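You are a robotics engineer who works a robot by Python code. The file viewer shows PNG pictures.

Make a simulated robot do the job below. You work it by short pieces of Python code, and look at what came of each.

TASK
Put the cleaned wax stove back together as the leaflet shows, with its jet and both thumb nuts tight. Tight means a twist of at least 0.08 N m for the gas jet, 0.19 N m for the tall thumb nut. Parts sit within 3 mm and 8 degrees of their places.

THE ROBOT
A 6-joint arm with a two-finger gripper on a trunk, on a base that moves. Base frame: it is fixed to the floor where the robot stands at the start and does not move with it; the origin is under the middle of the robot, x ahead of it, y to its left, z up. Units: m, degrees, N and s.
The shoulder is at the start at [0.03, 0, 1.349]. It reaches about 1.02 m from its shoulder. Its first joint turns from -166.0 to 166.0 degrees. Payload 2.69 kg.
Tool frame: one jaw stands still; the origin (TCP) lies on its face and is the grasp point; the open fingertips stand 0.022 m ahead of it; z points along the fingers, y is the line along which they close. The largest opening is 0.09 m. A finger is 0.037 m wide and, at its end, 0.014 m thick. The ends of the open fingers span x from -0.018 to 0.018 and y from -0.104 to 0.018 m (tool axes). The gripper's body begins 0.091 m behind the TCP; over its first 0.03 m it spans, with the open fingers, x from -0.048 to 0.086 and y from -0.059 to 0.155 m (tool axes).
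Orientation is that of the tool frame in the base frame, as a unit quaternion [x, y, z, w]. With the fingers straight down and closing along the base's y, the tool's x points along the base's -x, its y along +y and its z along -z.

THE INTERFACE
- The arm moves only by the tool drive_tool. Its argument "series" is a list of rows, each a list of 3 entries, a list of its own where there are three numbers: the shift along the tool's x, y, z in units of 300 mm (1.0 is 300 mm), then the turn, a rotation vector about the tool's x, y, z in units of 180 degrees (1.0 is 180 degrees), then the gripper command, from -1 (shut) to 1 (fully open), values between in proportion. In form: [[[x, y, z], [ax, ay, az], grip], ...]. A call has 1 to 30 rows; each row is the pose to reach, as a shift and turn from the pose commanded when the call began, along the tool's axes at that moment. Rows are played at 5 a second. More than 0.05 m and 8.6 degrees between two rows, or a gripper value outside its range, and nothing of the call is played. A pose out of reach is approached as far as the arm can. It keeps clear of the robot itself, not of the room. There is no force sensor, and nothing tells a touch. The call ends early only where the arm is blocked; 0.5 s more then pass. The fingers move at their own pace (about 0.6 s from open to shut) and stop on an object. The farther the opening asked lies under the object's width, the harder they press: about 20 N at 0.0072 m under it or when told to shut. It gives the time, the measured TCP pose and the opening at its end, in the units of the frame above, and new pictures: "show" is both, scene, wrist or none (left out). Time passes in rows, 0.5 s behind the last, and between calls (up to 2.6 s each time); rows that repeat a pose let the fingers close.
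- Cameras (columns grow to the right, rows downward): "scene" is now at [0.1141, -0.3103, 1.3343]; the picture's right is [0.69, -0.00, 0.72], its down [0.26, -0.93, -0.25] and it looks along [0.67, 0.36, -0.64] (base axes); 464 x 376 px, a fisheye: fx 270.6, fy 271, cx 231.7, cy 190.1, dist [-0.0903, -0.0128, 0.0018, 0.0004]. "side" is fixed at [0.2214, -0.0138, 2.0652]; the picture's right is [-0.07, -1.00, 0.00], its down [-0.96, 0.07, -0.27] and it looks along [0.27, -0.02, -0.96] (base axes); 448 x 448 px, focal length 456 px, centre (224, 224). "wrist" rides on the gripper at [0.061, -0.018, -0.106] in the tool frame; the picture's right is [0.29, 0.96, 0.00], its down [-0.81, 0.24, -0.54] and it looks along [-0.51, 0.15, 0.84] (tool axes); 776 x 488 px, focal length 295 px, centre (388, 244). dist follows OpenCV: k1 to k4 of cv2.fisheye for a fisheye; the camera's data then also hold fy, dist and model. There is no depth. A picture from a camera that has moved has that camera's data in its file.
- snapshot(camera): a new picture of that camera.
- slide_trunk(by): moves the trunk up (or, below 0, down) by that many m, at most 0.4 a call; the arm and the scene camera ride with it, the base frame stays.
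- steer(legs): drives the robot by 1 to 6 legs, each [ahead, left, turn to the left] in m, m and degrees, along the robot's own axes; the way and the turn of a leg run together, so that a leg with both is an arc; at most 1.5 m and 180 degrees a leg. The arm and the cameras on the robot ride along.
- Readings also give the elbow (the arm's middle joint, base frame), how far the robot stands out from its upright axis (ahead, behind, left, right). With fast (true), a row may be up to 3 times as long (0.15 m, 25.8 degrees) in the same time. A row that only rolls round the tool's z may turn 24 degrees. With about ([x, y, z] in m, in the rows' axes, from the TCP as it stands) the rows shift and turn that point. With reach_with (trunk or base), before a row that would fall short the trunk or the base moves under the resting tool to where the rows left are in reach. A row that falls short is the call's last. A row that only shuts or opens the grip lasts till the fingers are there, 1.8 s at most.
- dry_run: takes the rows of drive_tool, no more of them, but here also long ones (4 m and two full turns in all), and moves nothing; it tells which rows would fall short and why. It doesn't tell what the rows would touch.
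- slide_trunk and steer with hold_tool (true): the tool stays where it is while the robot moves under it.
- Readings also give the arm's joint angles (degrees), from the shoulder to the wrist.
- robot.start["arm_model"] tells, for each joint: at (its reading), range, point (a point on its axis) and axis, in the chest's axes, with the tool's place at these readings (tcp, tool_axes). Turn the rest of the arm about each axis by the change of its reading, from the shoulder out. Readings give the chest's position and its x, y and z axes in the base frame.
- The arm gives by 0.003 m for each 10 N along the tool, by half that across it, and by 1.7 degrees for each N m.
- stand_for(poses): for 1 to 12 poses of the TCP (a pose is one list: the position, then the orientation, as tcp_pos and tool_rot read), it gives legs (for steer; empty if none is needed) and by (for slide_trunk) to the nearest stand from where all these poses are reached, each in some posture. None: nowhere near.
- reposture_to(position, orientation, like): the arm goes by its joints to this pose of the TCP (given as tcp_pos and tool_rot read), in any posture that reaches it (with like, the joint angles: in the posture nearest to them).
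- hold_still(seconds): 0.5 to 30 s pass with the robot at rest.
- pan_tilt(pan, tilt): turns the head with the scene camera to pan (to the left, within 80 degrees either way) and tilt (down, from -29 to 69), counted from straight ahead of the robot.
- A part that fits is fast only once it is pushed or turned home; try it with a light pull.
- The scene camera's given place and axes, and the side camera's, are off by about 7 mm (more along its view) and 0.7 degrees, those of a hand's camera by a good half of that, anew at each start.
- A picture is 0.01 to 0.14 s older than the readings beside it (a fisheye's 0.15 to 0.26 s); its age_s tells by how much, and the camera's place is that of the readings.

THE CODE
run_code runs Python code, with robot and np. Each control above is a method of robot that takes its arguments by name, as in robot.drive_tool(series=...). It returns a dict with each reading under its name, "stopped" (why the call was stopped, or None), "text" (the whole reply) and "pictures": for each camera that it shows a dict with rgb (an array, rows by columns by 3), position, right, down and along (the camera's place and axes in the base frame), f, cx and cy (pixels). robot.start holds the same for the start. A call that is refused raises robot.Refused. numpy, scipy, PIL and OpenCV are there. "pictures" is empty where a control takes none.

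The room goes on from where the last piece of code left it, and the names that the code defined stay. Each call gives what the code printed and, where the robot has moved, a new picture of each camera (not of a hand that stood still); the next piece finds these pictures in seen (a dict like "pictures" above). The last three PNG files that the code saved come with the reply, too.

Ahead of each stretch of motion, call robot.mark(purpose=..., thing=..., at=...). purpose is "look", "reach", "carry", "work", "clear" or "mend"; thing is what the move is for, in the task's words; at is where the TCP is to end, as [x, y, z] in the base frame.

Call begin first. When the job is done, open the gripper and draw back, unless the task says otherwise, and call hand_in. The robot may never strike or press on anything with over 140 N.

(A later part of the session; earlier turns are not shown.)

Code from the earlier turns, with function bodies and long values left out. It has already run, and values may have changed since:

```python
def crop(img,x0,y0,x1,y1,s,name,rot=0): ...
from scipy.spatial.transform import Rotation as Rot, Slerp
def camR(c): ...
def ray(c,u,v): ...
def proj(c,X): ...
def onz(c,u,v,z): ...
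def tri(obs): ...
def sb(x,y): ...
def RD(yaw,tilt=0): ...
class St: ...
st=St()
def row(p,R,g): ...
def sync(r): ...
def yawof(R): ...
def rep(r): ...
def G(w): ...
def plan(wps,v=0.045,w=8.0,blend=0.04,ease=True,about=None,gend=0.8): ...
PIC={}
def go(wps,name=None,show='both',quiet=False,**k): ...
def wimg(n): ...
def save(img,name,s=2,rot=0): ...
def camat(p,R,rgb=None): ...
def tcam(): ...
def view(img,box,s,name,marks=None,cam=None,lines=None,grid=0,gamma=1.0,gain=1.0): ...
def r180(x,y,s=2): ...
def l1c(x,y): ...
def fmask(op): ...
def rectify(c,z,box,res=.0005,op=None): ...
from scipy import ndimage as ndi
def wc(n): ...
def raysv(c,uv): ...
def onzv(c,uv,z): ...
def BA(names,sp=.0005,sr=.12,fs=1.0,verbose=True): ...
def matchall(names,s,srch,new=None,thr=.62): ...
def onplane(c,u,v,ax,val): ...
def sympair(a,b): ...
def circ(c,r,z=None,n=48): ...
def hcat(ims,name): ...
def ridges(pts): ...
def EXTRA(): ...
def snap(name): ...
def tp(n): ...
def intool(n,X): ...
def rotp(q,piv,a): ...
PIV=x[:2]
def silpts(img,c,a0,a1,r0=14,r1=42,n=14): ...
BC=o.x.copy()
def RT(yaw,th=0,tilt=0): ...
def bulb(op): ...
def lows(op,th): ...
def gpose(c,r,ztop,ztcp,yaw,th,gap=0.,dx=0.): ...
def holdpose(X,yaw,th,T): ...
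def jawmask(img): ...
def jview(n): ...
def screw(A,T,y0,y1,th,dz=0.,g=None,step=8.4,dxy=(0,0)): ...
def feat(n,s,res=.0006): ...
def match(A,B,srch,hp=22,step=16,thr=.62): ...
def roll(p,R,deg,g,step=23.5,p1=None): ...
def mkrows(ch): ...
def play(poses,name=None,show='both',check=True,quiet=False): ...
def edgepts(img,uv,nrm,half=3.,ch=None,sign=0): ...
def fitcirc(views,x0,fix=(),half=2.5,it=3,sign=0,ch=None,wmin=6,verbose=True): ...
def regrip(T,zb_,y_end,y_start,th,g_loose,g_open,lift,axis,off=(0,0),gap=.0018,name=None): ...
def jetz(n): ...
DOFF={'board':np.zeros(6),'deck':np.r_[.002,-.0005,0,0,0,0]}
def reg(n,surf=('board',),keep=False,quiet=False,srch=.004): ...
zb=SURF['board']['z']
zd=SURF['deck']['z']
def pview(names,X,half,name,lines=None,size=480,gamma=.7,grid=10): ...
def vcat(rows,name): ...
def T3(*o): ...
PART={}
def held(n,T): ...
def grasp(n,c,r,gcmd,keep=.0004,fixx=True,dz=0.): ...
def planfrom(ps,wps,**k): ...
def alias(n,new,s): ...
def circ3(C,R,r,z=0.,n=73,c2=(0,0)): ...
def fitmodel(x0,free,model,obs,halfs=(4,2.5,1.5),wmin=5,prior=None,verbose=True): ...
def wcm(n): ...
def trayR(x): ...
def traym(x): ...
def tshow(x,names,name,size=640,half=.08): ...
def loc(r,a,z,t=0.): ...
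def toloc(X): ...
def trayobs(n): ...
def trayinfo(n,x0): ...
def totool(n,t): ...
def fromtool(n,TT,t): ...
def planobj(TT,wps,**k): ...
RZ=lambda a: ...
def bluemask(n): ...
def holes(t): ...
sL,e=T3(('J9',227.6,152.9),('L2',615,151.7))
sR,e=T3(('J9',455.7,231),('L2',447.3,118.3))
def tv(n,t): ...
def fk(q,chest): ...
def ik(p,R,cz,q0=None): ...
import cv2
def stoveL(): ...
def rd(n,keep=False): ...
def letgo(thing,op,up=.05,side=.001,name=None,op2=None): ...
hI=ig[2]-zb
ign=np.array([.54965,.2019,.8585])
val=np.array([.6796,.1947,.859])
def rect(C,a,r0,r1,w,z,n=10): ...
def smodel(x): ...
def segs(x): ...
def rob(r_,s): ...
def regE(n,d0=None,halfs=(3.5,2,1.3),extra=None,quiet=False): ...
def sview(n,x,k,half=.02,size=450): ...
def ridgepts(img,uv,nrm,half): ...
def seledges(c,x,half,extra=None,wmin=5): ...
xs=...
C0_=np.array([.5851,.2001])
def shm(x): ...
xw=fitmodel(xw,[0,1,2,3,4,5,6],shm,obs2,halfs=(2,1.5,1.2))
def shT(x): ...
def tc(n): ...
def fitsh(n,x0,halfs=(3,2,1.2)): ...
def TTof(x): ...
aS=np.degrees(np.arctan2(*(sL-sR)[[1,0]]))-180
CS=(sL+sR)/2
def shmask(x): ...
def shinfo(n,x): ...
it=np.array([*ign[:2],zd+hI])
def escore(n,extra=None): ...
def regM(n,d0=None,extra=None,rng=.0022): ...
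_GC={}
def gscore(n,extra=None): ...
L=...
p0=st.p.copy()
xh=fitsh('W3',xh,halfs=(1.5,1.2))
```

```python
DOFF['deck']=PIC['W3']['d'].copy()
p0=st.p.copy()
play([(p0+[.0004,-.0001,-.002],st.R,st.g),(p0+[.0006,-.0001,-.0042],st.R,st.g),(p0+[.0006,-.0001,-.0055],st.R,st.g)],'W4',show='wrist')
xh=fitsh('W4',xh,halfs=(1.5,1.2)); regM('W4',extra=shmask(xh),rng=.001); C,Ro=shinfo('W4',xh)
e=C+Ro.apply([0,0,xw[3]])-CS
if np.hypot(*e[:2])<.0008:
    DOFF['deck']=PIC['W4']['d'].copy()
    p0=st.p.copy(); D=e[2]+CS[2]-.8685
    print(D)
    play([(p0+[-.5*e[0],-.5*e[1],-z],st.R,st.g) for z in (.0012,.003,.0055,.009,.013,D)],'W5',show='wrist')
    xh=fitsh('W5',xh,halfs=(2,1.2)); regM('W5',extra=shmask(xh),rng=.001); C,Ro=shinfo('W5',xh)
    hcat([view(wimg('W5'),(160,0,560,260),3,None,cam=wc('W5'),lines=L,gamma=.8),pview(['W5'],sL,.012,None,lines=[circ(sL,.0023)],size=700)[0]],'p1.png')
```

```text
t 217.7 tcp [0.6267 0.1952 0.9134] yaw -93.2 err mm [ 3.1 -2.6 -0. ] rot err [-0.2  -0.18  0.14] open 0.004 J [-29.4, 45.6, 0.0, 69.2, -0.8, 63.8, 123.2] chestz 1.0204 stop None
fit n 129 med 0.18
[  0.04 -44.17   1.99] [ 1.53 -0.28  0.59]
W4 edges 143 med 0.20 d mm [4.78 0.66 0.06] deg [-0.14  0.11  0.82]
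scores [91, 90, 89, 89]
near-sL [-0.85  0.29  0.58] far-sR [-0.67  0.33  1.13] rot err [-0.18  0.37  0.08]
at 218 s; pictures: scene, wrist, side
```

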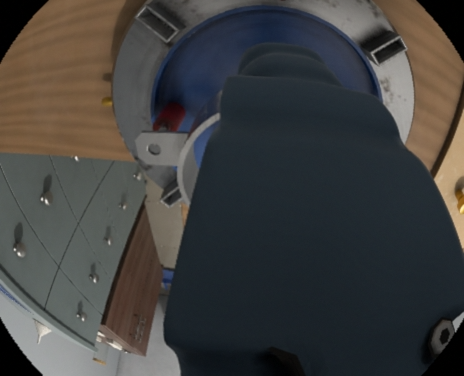

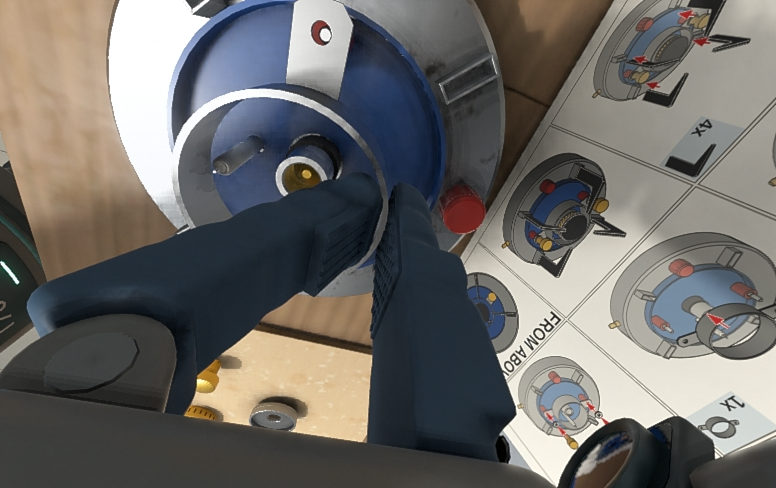

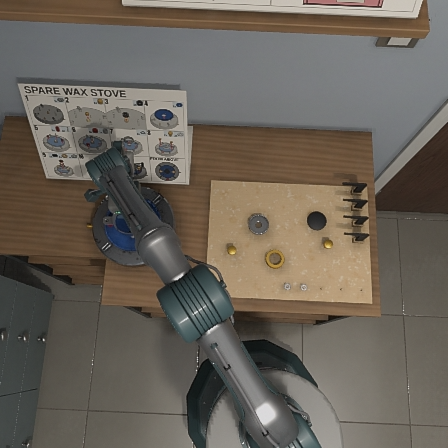

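```python
DOFF['deck']=PIC['W4']['d'].copy()
p0=st.p.copy()
play([(p0+[.0006,-.0002,-z],st.R,st.g) for z in (.0003,.0018,.0036,.0055)],'W5',show='wrist')
xh=fitsh('W5',xh,halfs=(2,1.2)); regM('W5',extra=shmask(xh),rng=.001); C,Ro=shinfo('W5',xh)
hcat([view(wimg('W5'),(160,0,560,260),3,None,cam=wc('W5'),lines=L,gamma=.8),pview(['W5'],sL,.012,None,lines=[circ(sL,.0023)],size=700)[0]],'p1.png')
```

```text
t 218.7 tcp [0.6289 0.1965 0.9099] yaw -93.2 err mm [ 4.7 -1.1  2. ] rot err [-0.2  -0.18  0.14] open 0.004 J [-29.3, 46.2, 0.0, 68.9, -0.8, 63.5, 123.1] chestz 1.0204 stop None
fit n 128 med 0.18
[  0.1  -44.19   1.85] [ 1.59 -0.48  0.52]
W5 edges 137 med 0.20 d mm [6.27 1.12 0.5 ] deg [-0.14  0.12  0.81]
scores [87, 87, 86, 86]
near-sL [ 1.12  0.54 -4.56] far-sR [ 1.42  0.57 -3.56] rot err [-0.38  0.44  0.13]
at 219 s; pictures: scene, wrist, side, p1.png
```

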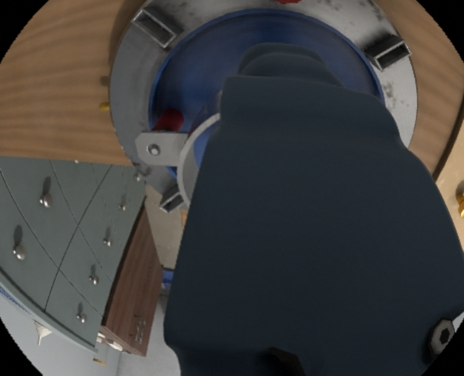

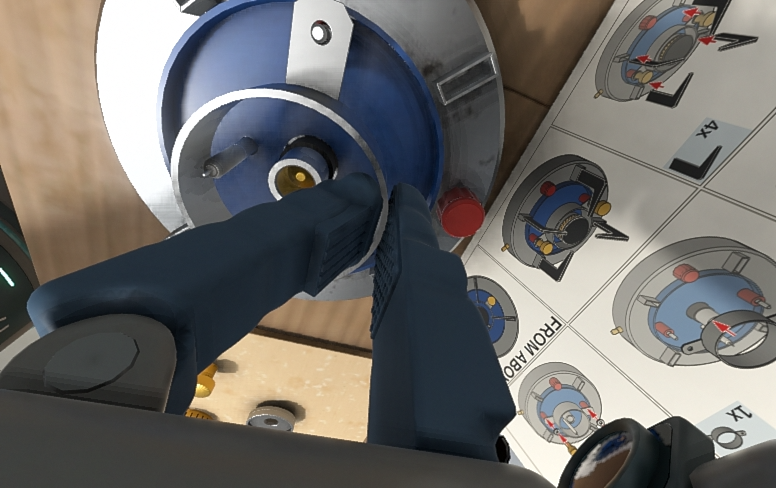

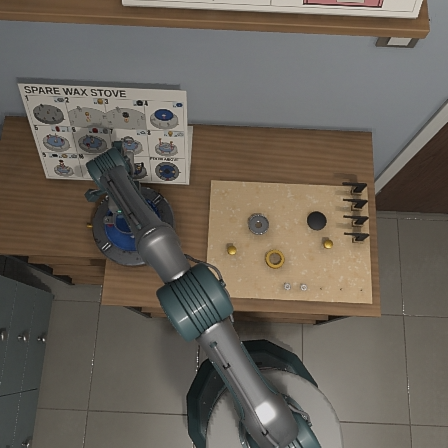

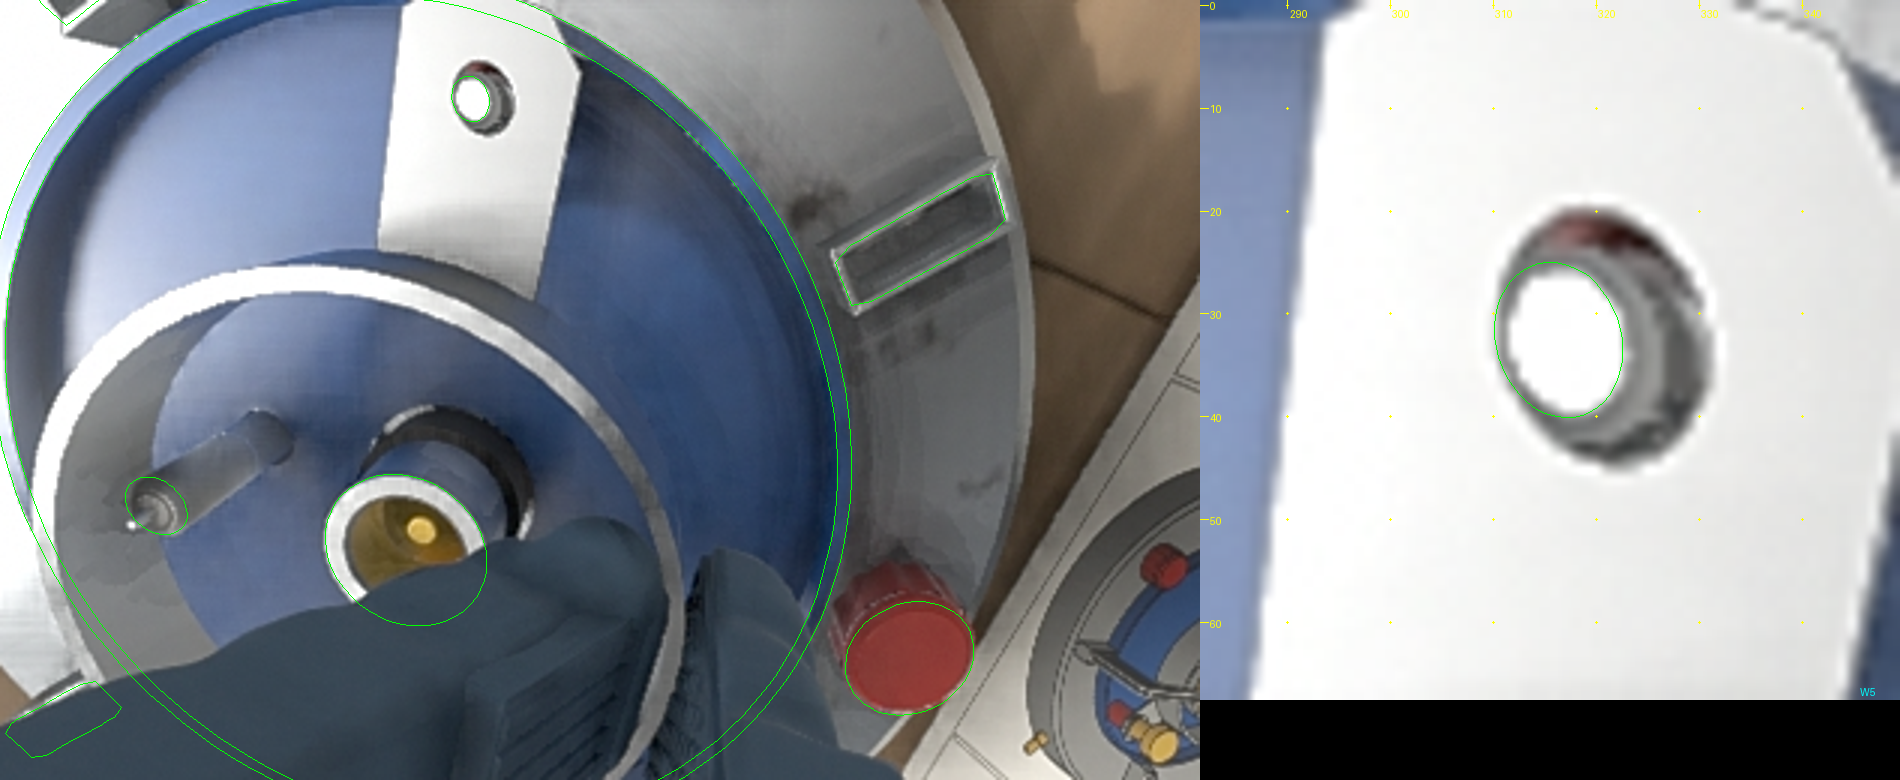

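```python
DOFF['deck']=PIC['W5']['d'].copy()
p0=st.p.copy()
play([(p0+[-.0005,-.0003,-z],st.R,st.g) for z in (.0015,.005,.0085,.0112)],'W6',show='wrist')
xh=fitsh('W6',xh,halfs=(2,1.2)); regM('W6',extra=shmask(xh),rng=.001); C,Ro=shinfo('W6',xh)
hcat([view(wimg('W6'),(130,0,560,280),3,None,cam=wc('W6'),lines=L,gamma=.8),pview(['W6'],sL,.012,None,lines=[circ(sL,.0023)],size=700)[0]],'p1.png')
```

```text
t 219.9 tcp [0.6282 0.1949 0.8997] yaw -93.3 err mm [ 4.5 -2.4  3. ] rot err [-0.03 -0.02  0.05] open 0.004 J [-29.3, 46.8, 0.0, 69.5, -0.7, 62.4, 123.0] chestz 1.0205 stop None
fit n 129 med 0.13
[  0.27 -43.76  -0.64] [ 2.33 -0.69 -0.01]
W6 edges 141 med 0.20 d mm [6.2  0.   1.56] deg [-0.14  0.09  0.79]
scores [87, 86, 86, 86]
near-sL [  0.04  -0.76 -12.44] far-sR [  1.47  -0.78 -10.99] rot err [-0.54  1.18  0.64]
at 220 s; pictures: scene, wrist, side, p1.png
```

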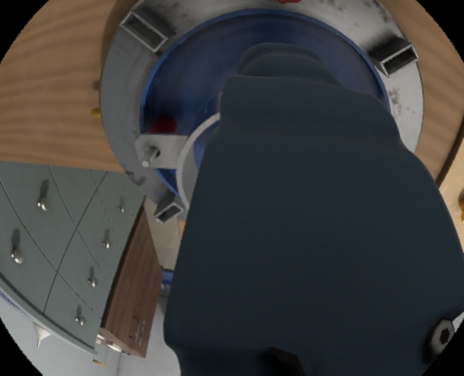

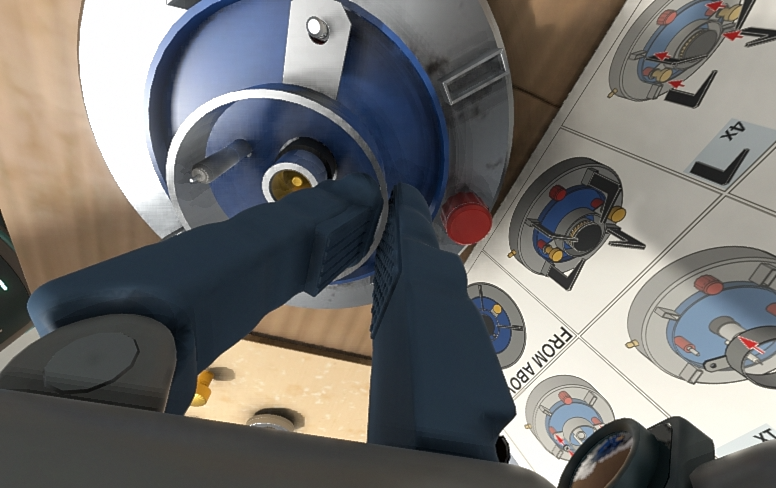

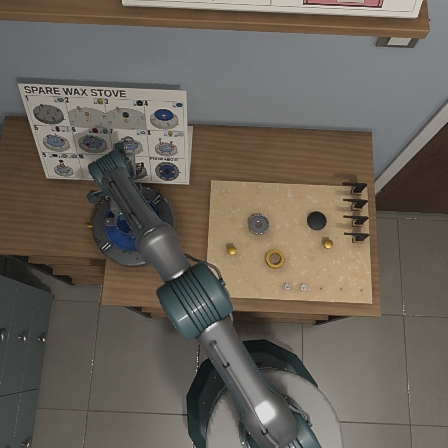

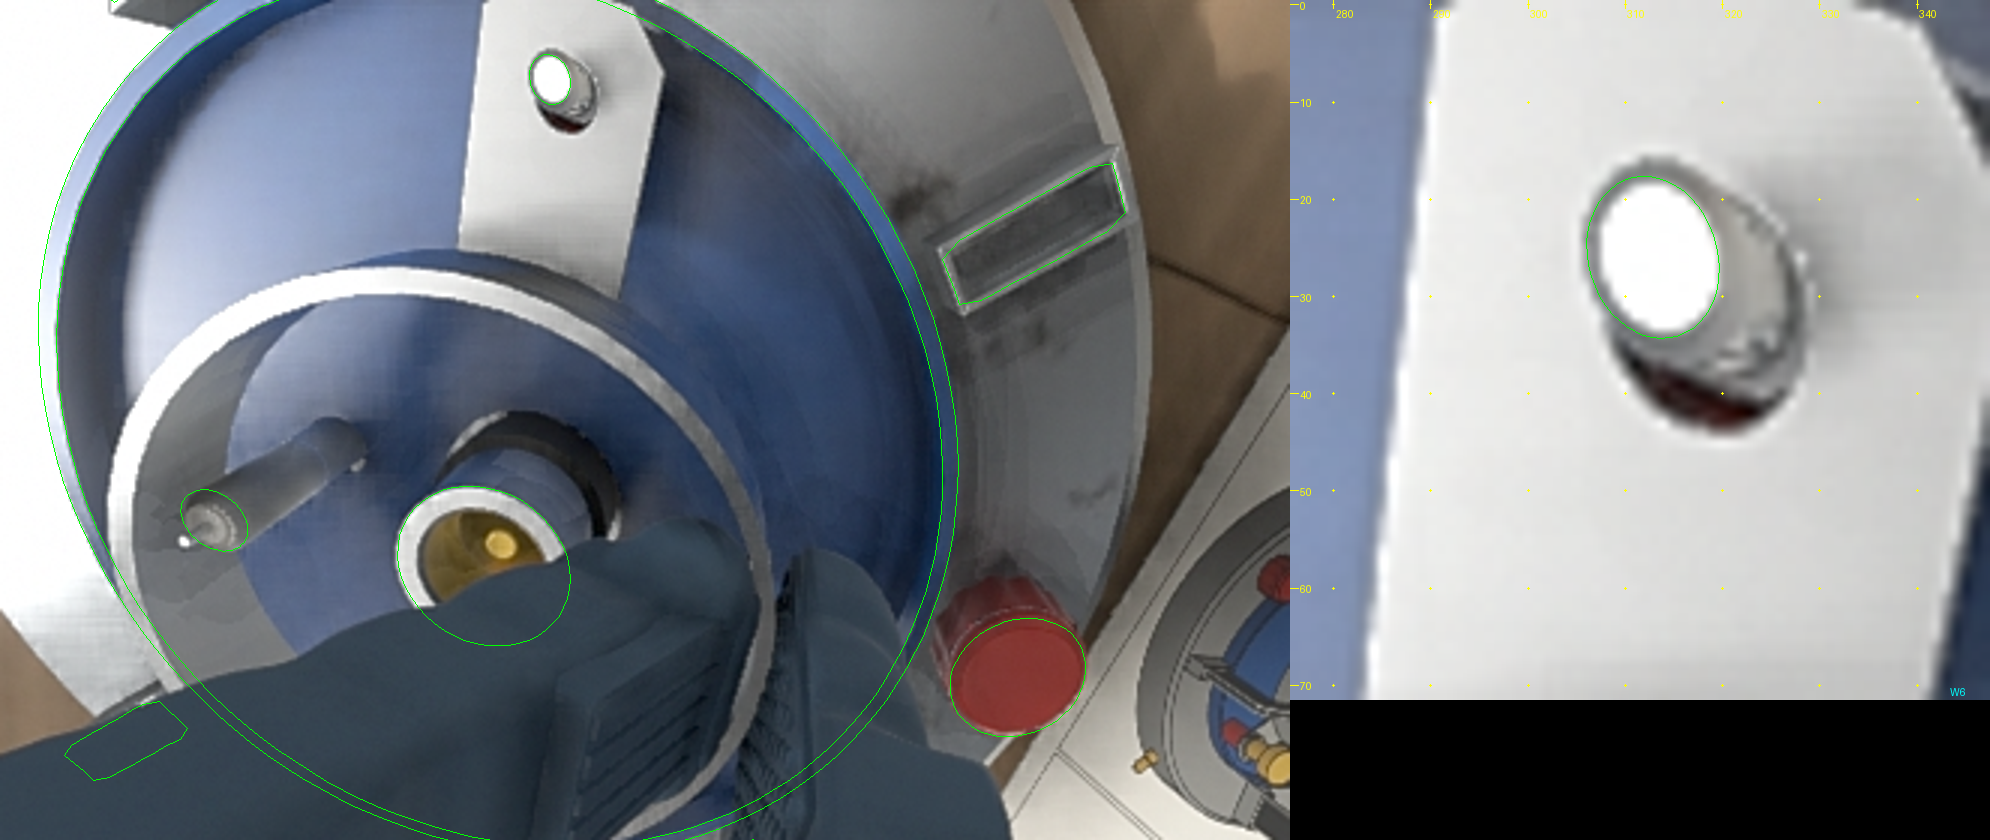

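```python
x0=xh.copy()
for tl in (2.3,3.5,5):
    y=np.array([.0001,-.044,.0019-.044*np.radians(tl-1.6),np.radians(tl)/10,np.radians(-.5)/10,np.radians(.3)/10]); y=fitsh('W6',y,halfs=(2,1.5,1.2)); shinfo('W6',y)
sc5=PIC['W5']['r']['pictures']; 
hcat([view(wimg('W6'),(150,0,420,300),3.5,None,cam=tc('W6'),lines=list(shT(y).values()),gamma=.8),view(seen['scene']['rgb'],(120,90,240,220),7,None,gamma=.7)],'p1.png')
```

```text
fit n 131 med 0.14
[  0.17 -43.88  -0.08] [ 3.41 -0.44  0.41]
near-sL [ -0.1   -0.74 -12.74] far-sR [  0.42  -0.72 -11.79] rot err [-0.25  2.25  0.23]
fit n 131 med 0.16
[  0.15 -43.9    0.05] [ 3.57 -0.42  0.41]
near-sL [ -0.2   -0.75 -12.84] far-sR [  0.33  -0.73 -11.95] rot err [-0.22  2.4   0.23]
fit n 130 med 0.15
[  0.16 -43.9    0.01] [ 3.53 -0.44  0.41]
near-sL [ -0.17  -0.75 -12.83] far-sR [  0.35  -0.73 -11.88] rot err [-0.25  2.36  0.23]
at 220 s; pictures: p1.png
```

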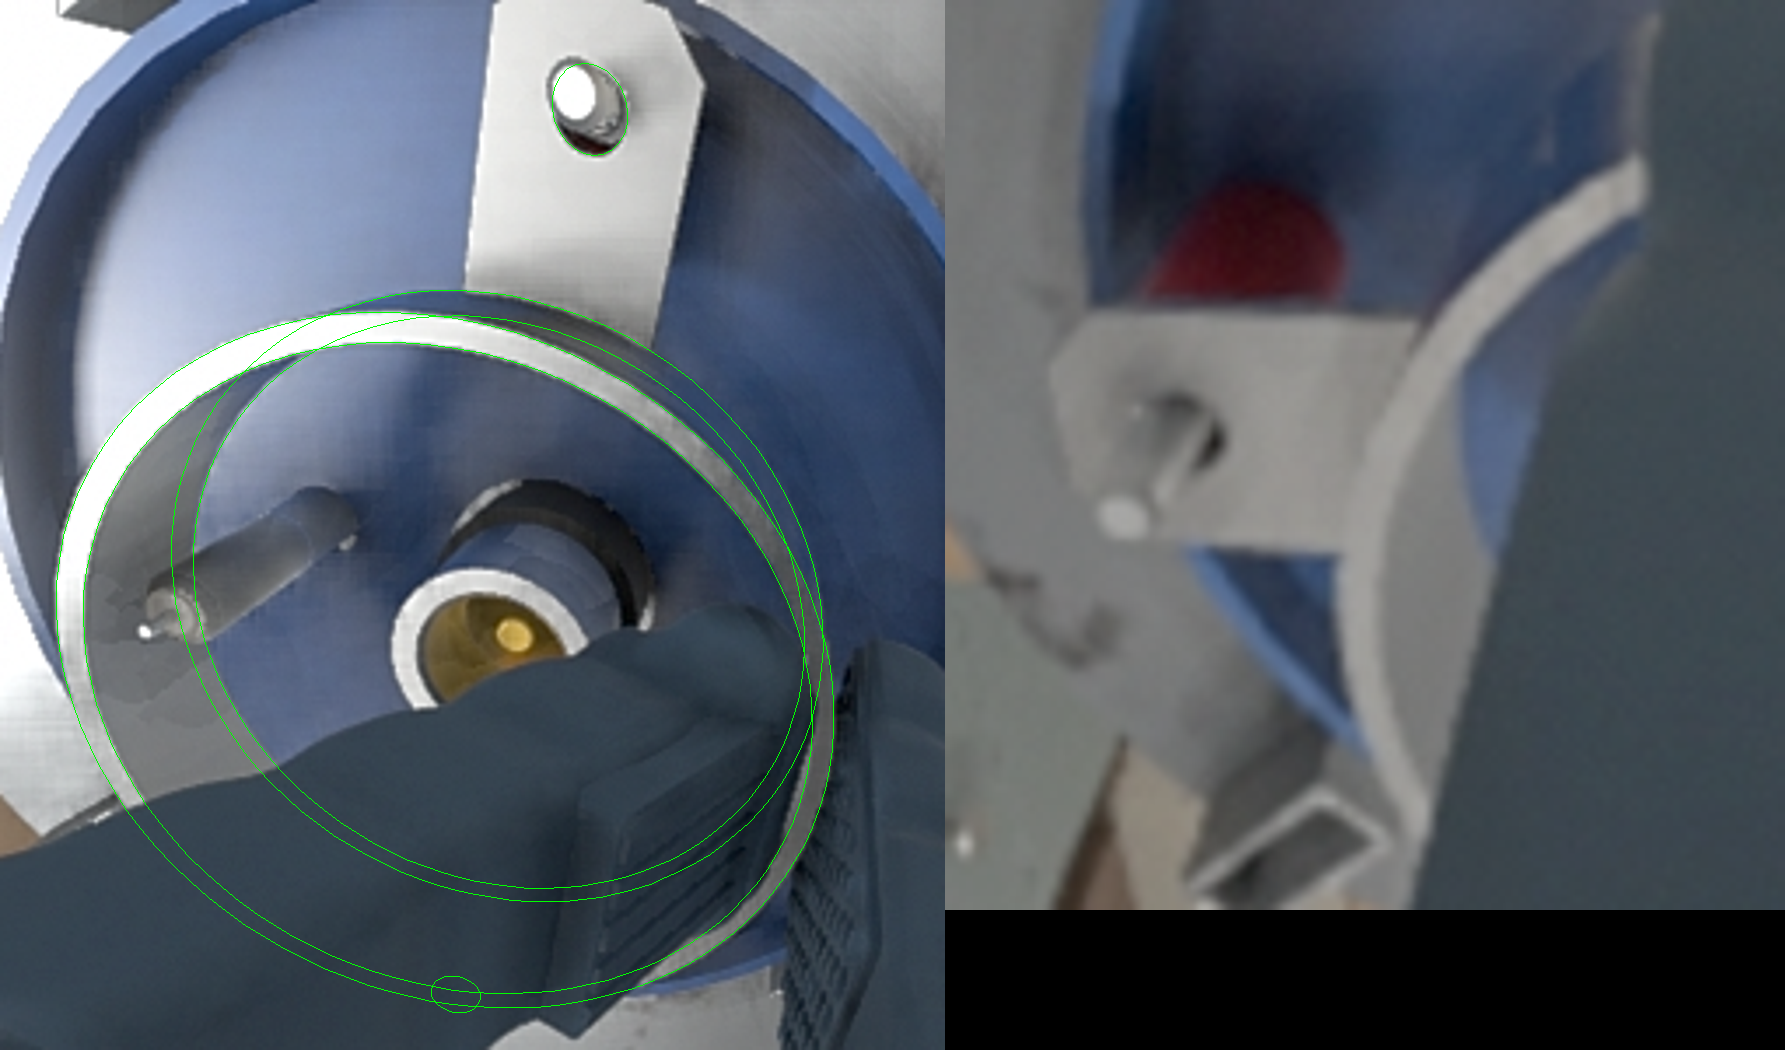

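```python
p0=st.p.copy(); s=RD(-93.2).apply([0,.001,0])
robot.mark(purpose='clear',thing='wind shield',at=[float(a) for a in p0+[0,0,.045]])
ps=[(p0+[0,.0004,.0012],st.R,G(.009)),(p0+s*.6+[0,.0004,.002],st.R,G(.009)),(p0+s+[0,.0004,.004],st.R,G(.010)),(p0+s+[0,0,.012],st.R,G(.011)),(p0+s+[0,0,.028],st.R,G(.014)),(p0+s+[0,0,.045],st.R,G(.02))]
play(ps,'W7',show='both')
def shW(x):
    R=Rot.from_rotvec([x[3]*10,x[4]*10,0]); C=x[:3]; a=x[5]*10; h=xw[3]; Ro=xw[4]; t=xw[5]
    e=np.array([np.cos(a),np.sin(a),0]); cc=lambda c,r,n=97: C+R.apply(circ(c,r,n=n))
    return {'to':cc([0,0,h],Ro),'ti':cc([0,0,h],Ro-t),'bo':cc([0,0,0],Ro),'bi':cc([0,0,0],Ro-t),'h0':cc(e*.0635+[0,0,.002],.004,25),'h1':cc(-e*.0635+[0,0,.002],.004,25)}
xsh=np.array([CS[0],CS[1],.869,0,0,np.radians(aS+180)/10])
def occl(n,x=None):
    x=xsh if x is None else x
    M=shW(x); c=wc(n); m=np.zeros((488,776),np.uint8)
    Q=[np.clip(proj(c,M[k]),-3000,3000) for k in ('to','bo','ti','bi')]
    for i in range(96): cv2.fillConvexPoly(m,cv2.convexHull(np.round(np.array([q[j] for q in Q for j in (i,i+1)])).astype(np.int32)),255)
    for s in (-1,1):
        q=np.array([[s*.04,-.013,.001],[s*.04,.013,.001],[s*.076,.013,.001],[s*.076,-.013,.001]])
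        cv2.fillConvexPoly(m,np.round(np.clip(proj(c,x[:3]+Rot.from_rotvec([0,0,x[5]*10]).apply(q)),-3000,3000)).astype(np.int32),255)
    return cv2.dilate(m,np.ones((9,9),np.uint8))
PIC['W7']['d']=DOFF['deck'].copy(); regM('W7',extra=occl('W7'),rng=.0015)
c=wcm('W7'); xsh=fitmodel(xsh,range(6),shW,[(c,'to',None),(c,'ti',None),(c,'bo',(0,70)),(c,'bi',(130,200)),(c,'h0',(230,330))],halfs=(3,2,1.2)); print(np.round(xsh[:3]*1e3,2),np.round(np.degrees(xsh[3:]*10),2))
view(wimg('W7'),(150,0,520,280),4,'p1.png',cam=wc('W7'),lines=L+list(shW(xsh).values()),gamma=.8)
```

```text
t 221.8 tcp [0.6315 0.1956 0.9422] yaw -93.3 err mm [ 6.8 -1.6  0.5] rot err [0.14 0.14 0.06] open 0.02 J [-29.1, 44.8, 0.0, 66.2, -0.3, 67.7, 122.6] chestz 1.0204 stop None
W7 edges 190 med 0.12 d mm [7.15 1.32 0.64] deg [-0.08  0.14  0.73]
scores [136, 136, 136, 136]
fit n 169 med 0.11
[585.21 200.41 868.56] [-0.35  0.11 86.74]
at 222 s; pictures: scene, wrist, side, p1.png
```

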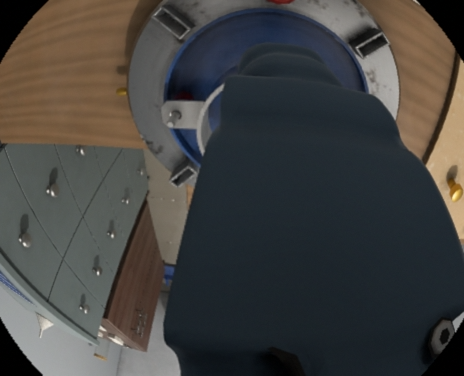

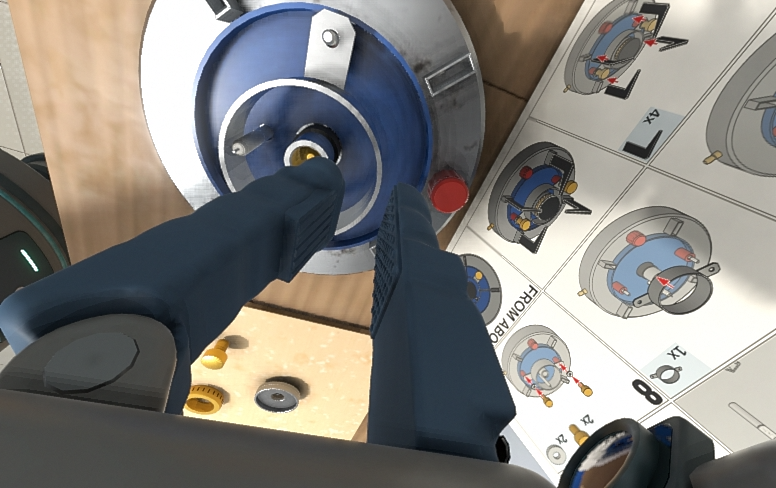

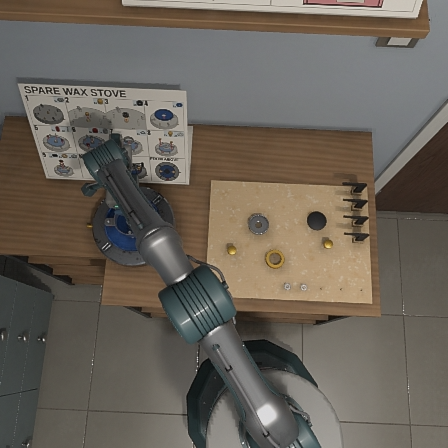

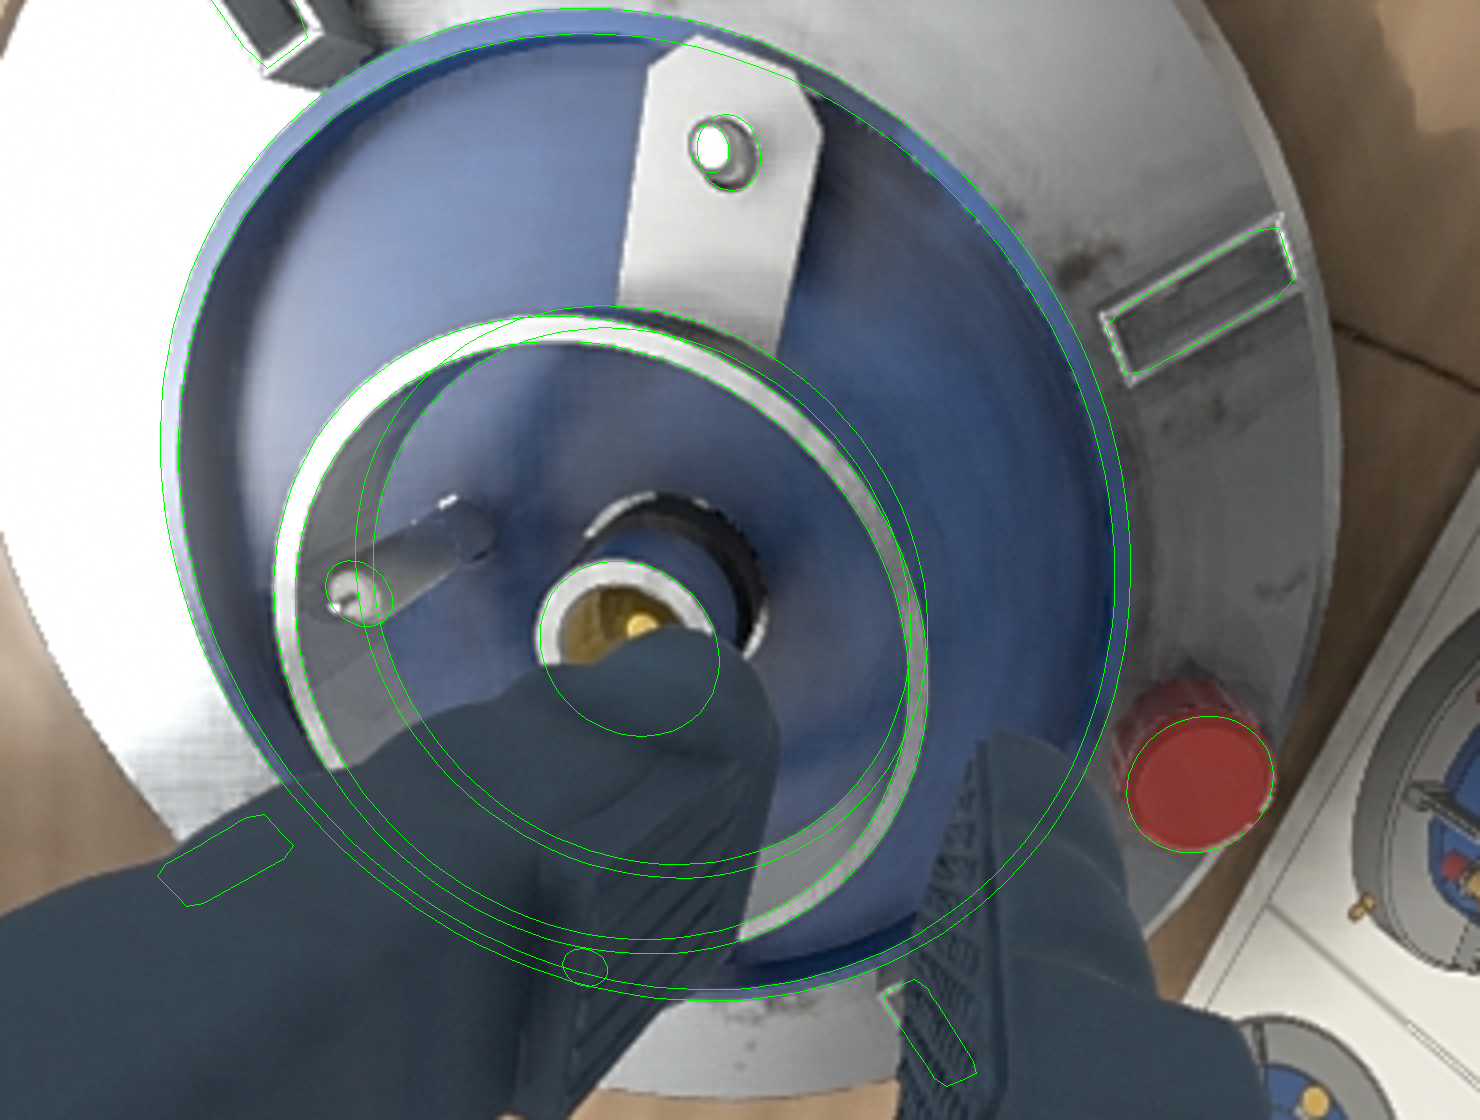

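```python
def visible(X,frame='board'):
    ok=[]
    for n in PIC:
        if 'wrist' not in PIC[n]['r']['pictures'] or n=='tmp' or 'd' not in PIC[n]: continue
        c=wc(n); v=np.array(X)-c['position']
        if v@c['along']<=0: continue
        u=proj(c,X)[0]
        if 0<u[0]<776 and 0<u[1]<488 and fmask(PIC[n]['r']['opening'])[int(u[1]),int(u[0])]==0: ok.append((n,round(float(np.linalg.norm(v)),2)))
    return sorted(ok,key=lambda a:a[1])
print(visible([.384,-.212,.82])[:10]); print(visible(PART['nut1'][:3])[:10]);print(visible(PART['nut2'][:3])[:10])
print(T3(('K0',546.5,183.5),('L1',503.5,130)),T3(('K0',628,216),('L1',542.5,149.5)))
pview(['K0','L1'],[.382,-.235,.818],.04,'p1.png',size=900,gamma=1)
a=pview(['K0'],PART['nut2'][:3]-[0,0,.012],.024,None,size=600,gamma=1)+pview(['K0','S1'],PART['nut1'][:3]-[0,0,.012],.024,None,size=600,gamma=1)
hcat(a,'p2.png')
```

```text
[('K0', 0.18), ('L1', 0.34), ('J11', 0.54), ('J12', 0.54), ('J12b', 0.54), ('J10', 0.55), ('J9', 0.56), ('S8', 0.59), ('S9', 0.59), ('S11', 0.59)]
[('C0', 0.16), ('C0b', 0.16), ('S0', 0.28), ('S1', 0.28), ('J0', 0.3), ('K0', 0.32), ('J10', 0.37), ('J11', 0.37), ('J12', 0.37), ('J12b', 0.37)]
[('K0', 0.18), ('J1', 0.21), ('J1b', 0.21), ('J2', 0.22), ('J6', 0.23), ('J7', 0.23), ('J4', 0.24), ('J5', 0.24), ('J8', 0.24), ('J0', 0.26)]
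(array([ 0.3794, -0.2583,  0.8226]), [0.0001, 0.0001]) (array([ 0.3845, -0.2142,  0.8235]), [0.0, 0.0])
at 222 s; pictures: p1.png, p2.png
```

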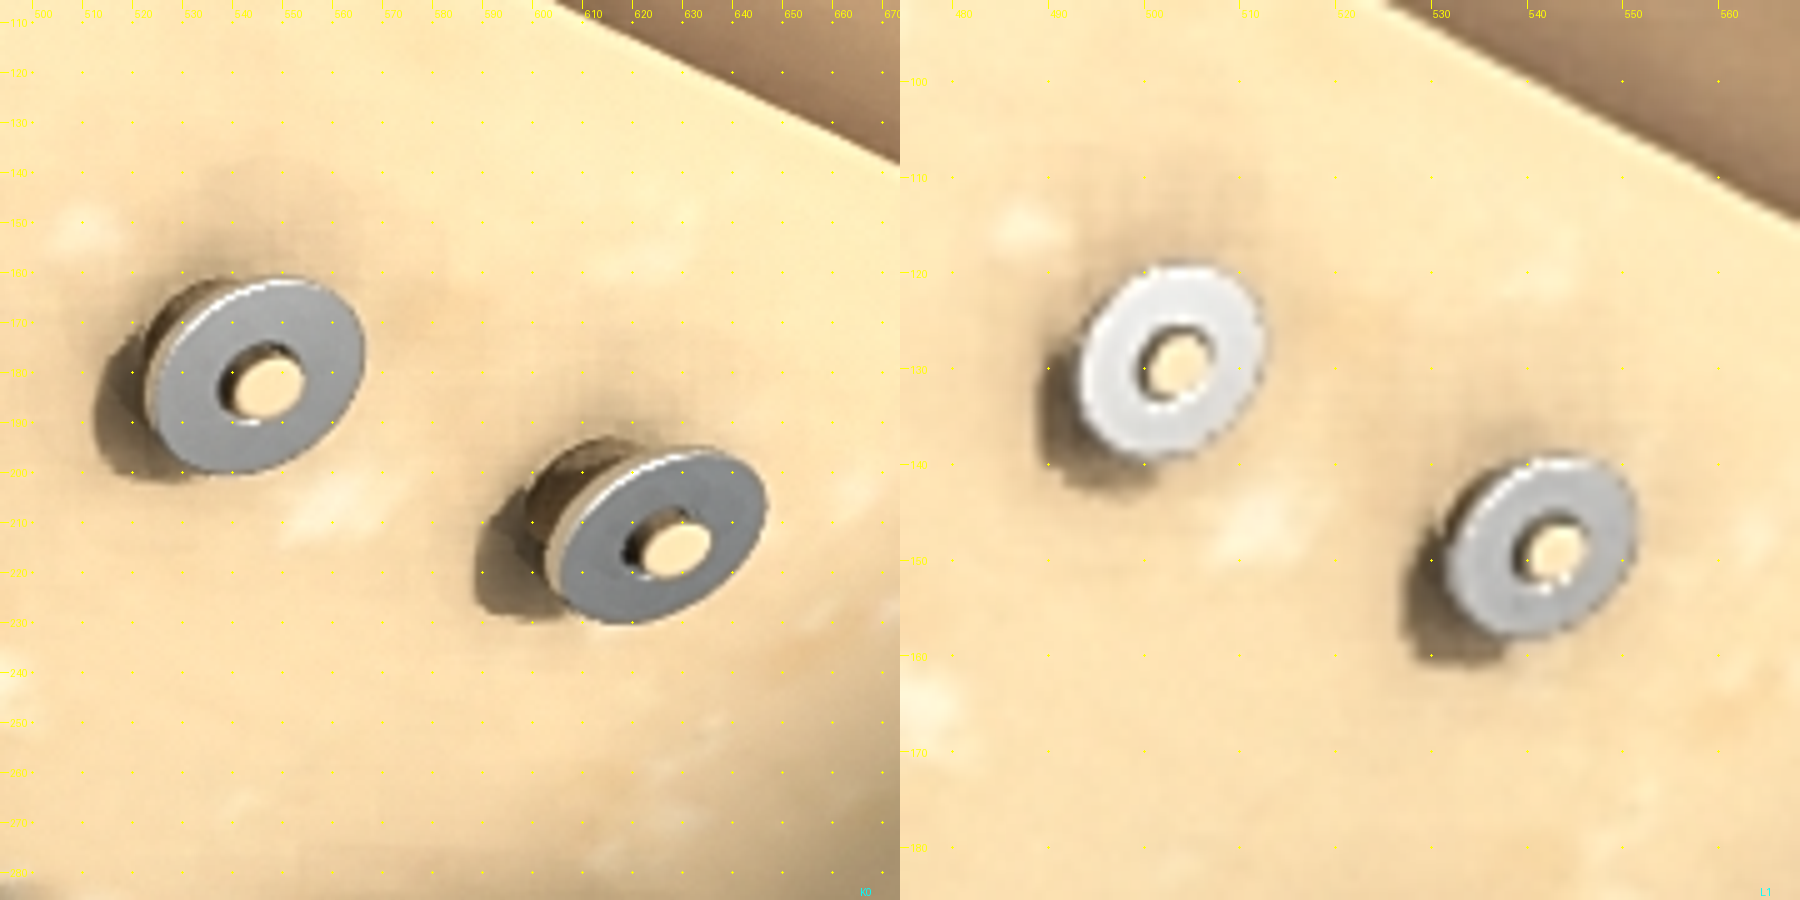

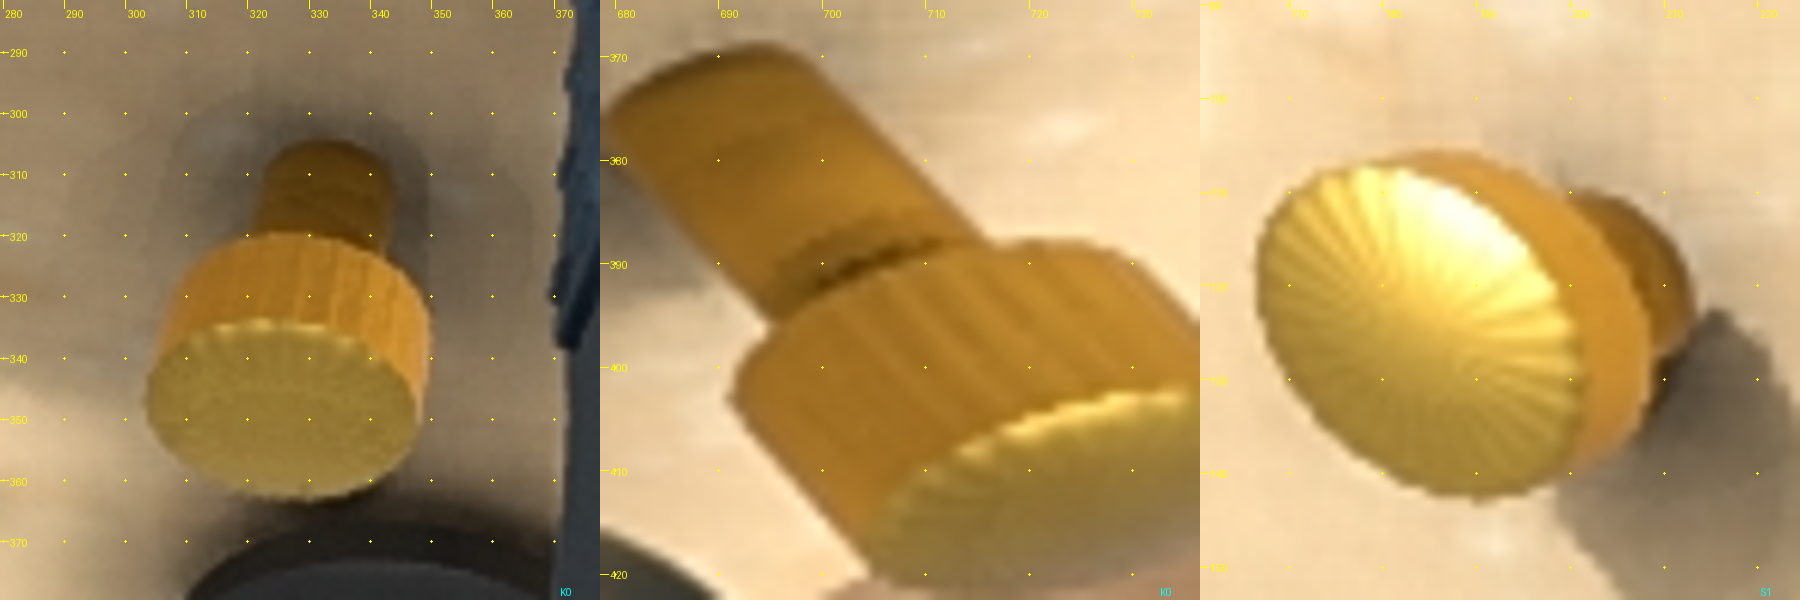

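```python
wA=fitcirc([(wc('K0'),(-150,60)),(wc('L1'),(-150,60))],[.3794,-.2583,.8213,.0097],sign=0,half=2)
wB=fitcirc([(wc('K0'),(-150,60)),(wc('L1'),(-150,60))],[.3845,-.2142,.8218,.0097],sign=0,half=2)
a=pview(['K0'],wB[:3],.016,None,size=600,gamma=1,lines=[circ(wB[:3],wB[3]),circ(wB[:3]-[0,0,.0025],wB[3]),circ(wB[:3],.0037),circ([*wB[:2],zb],.007)])
n1=PART['nut1']; n2=PART['nut2']
n2=fitcirc([(wc('K0'),None),(wc('J1'),(180,360)),(wc('J0'),(180,360))],n2,sign=0,half=2)
n1=fitcirc([(wc('S1'),None),(wc('C0'),(180,360)),(wc('K0'),(200,330))],n1,sign=0,half=2)
NL=lambda n:[circ(n[:3],n[3]),circ(n[:3]-[0,0,.0105],n[3]),circ([*n[:2],zb],.0065)]
a+=pview(['K0'],n2[:3]-[0,0,.012],.024,None,size=600,gamma=1,lines=NL(n2))+pview(['C0'],n1[:3]-[0,0,.012],.024,None,size=600,gamma=1,lines=NL(n1))
hcat(a,'p1.png')
for th in (8,10,12,15,18): print(th,lows(.0185,th),lows(.0238,th))
print(BC,PIV)
```

```text
circle [ 378.76 -259.77  823.67    8.75] n 82 med 0.12
circle [ 384.59 -212.73  820.4     9.01] n 81 med 0.12
circle [ 492.41 -337.57  838.16   12.39] n 146 med 0.19
circle [492.54 -67.92 838.25  12.4 ] n 130 med 0.20
8 [-12.8 -22.  -21.8] [-14.4 -23.6 -21.8]
10 [-13.9 -23.1 -21.7] [-15.7 -24.9 -21.7]
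12 [-14.9 -24.1 -21.5] [-16.9 -26.1 -21.5]
15 [-16.4 -25.6 -21.3] [-18.6 -27.8 -21.3]
18 [-17.9 -27.1 -20.9] [-20.3 -29.5 -20.9]
[ 0.0133 -0.0105  0.0021  0.0092] [-0.0484 -0.0832]
at 222 s; pictures: p1.png
```

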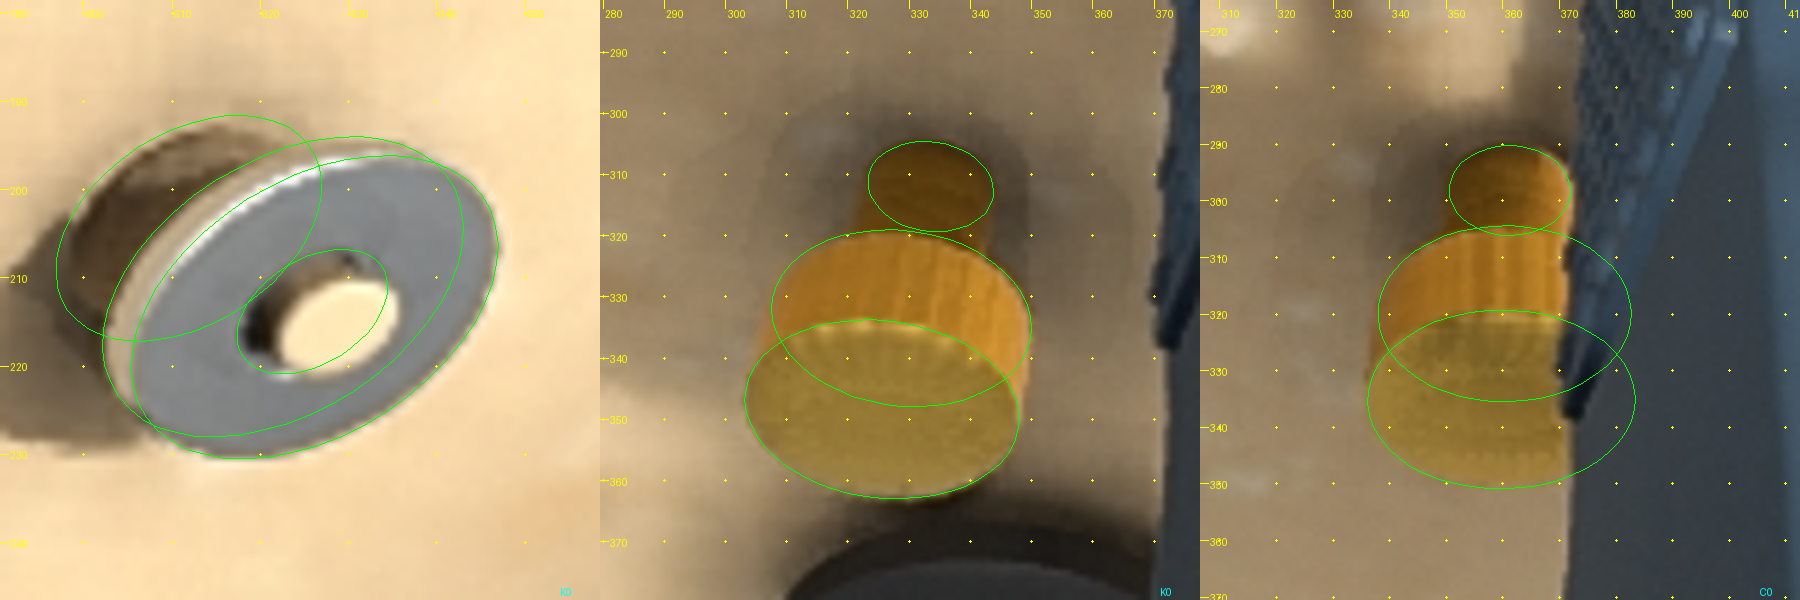

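```python
wA=fitcirc([(wc('K0'),(-150,60)),(wc('L1'),(-150,60))],[.3797,-.258,.8204,.009],fix=(2,3),sign=0,half=2)
thW=9; yawW=83.6
DOFF['board']=np.array([.001,0,0,0,0,0])
pg,Rg=gpose(wB,.009,.8204,.8330,yawW,thW,gap=.0028,dx=-.004); pg=pg-DOFF['board'][:3]
print(ik(pg,Rg,1.02))
robot.mark(purpose='reach',thing='washer',at=[float(a) for a in pg])
ph=pg+[0,0,.012]
go([(np.array([.50,.0,.945]),RT(-10,4),G(.024)),(ph+[0,0,.06],Rg,None),(ph,Rg,None,.025)],'A0',blend=[.08,.03],w=8.3)
reg('A0',('board',))
wB=fitcirc([(wc('K0'),(-150,60)),(wc('A0'),(180,360))],wB,sign=0,half=2.5)
print(np.round(intool('A0',wB[:3])*1e3,2))
pview(['A0'],wB[:3],.025,'p1.png',size=800,gamma=1,lines=[circ(wB[:3],wB[3]),circ(wB[:3]-[0,0,.0024],wB[3]),circ(wB[:3],.0037)])
```

```text
circle [ 379.44 -257.75  820.4     9.  ] n 82 med 0.30
(array([ 11.,  21.,   0., 132.,  -1.,  36., -94.]), 0.0)
t 228.0 tcp [ 0.3762 -0.2094  0.8433] yaw 83.4 err mm [ 1.9 -1.7 -1.7] rot err [ 0.13 -0.07 -0.2 ] open 0.0237 J [11.4, 19.6, 0.0, 131.5, -1.1, 37.7, -93.8] chestz 1.0196 stop None
A0 board matches 348 med 0.27 d mm [ 0.76 -1.81 -1.25] deg [0.04 0.05 0.07]
circle [ 384.37 -213.63  821.28    8.96] n 76 med 0.10
[  3.11 -13.14  20.66]
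at 228 s; pictures: scene, wrist, side, p1.png
```

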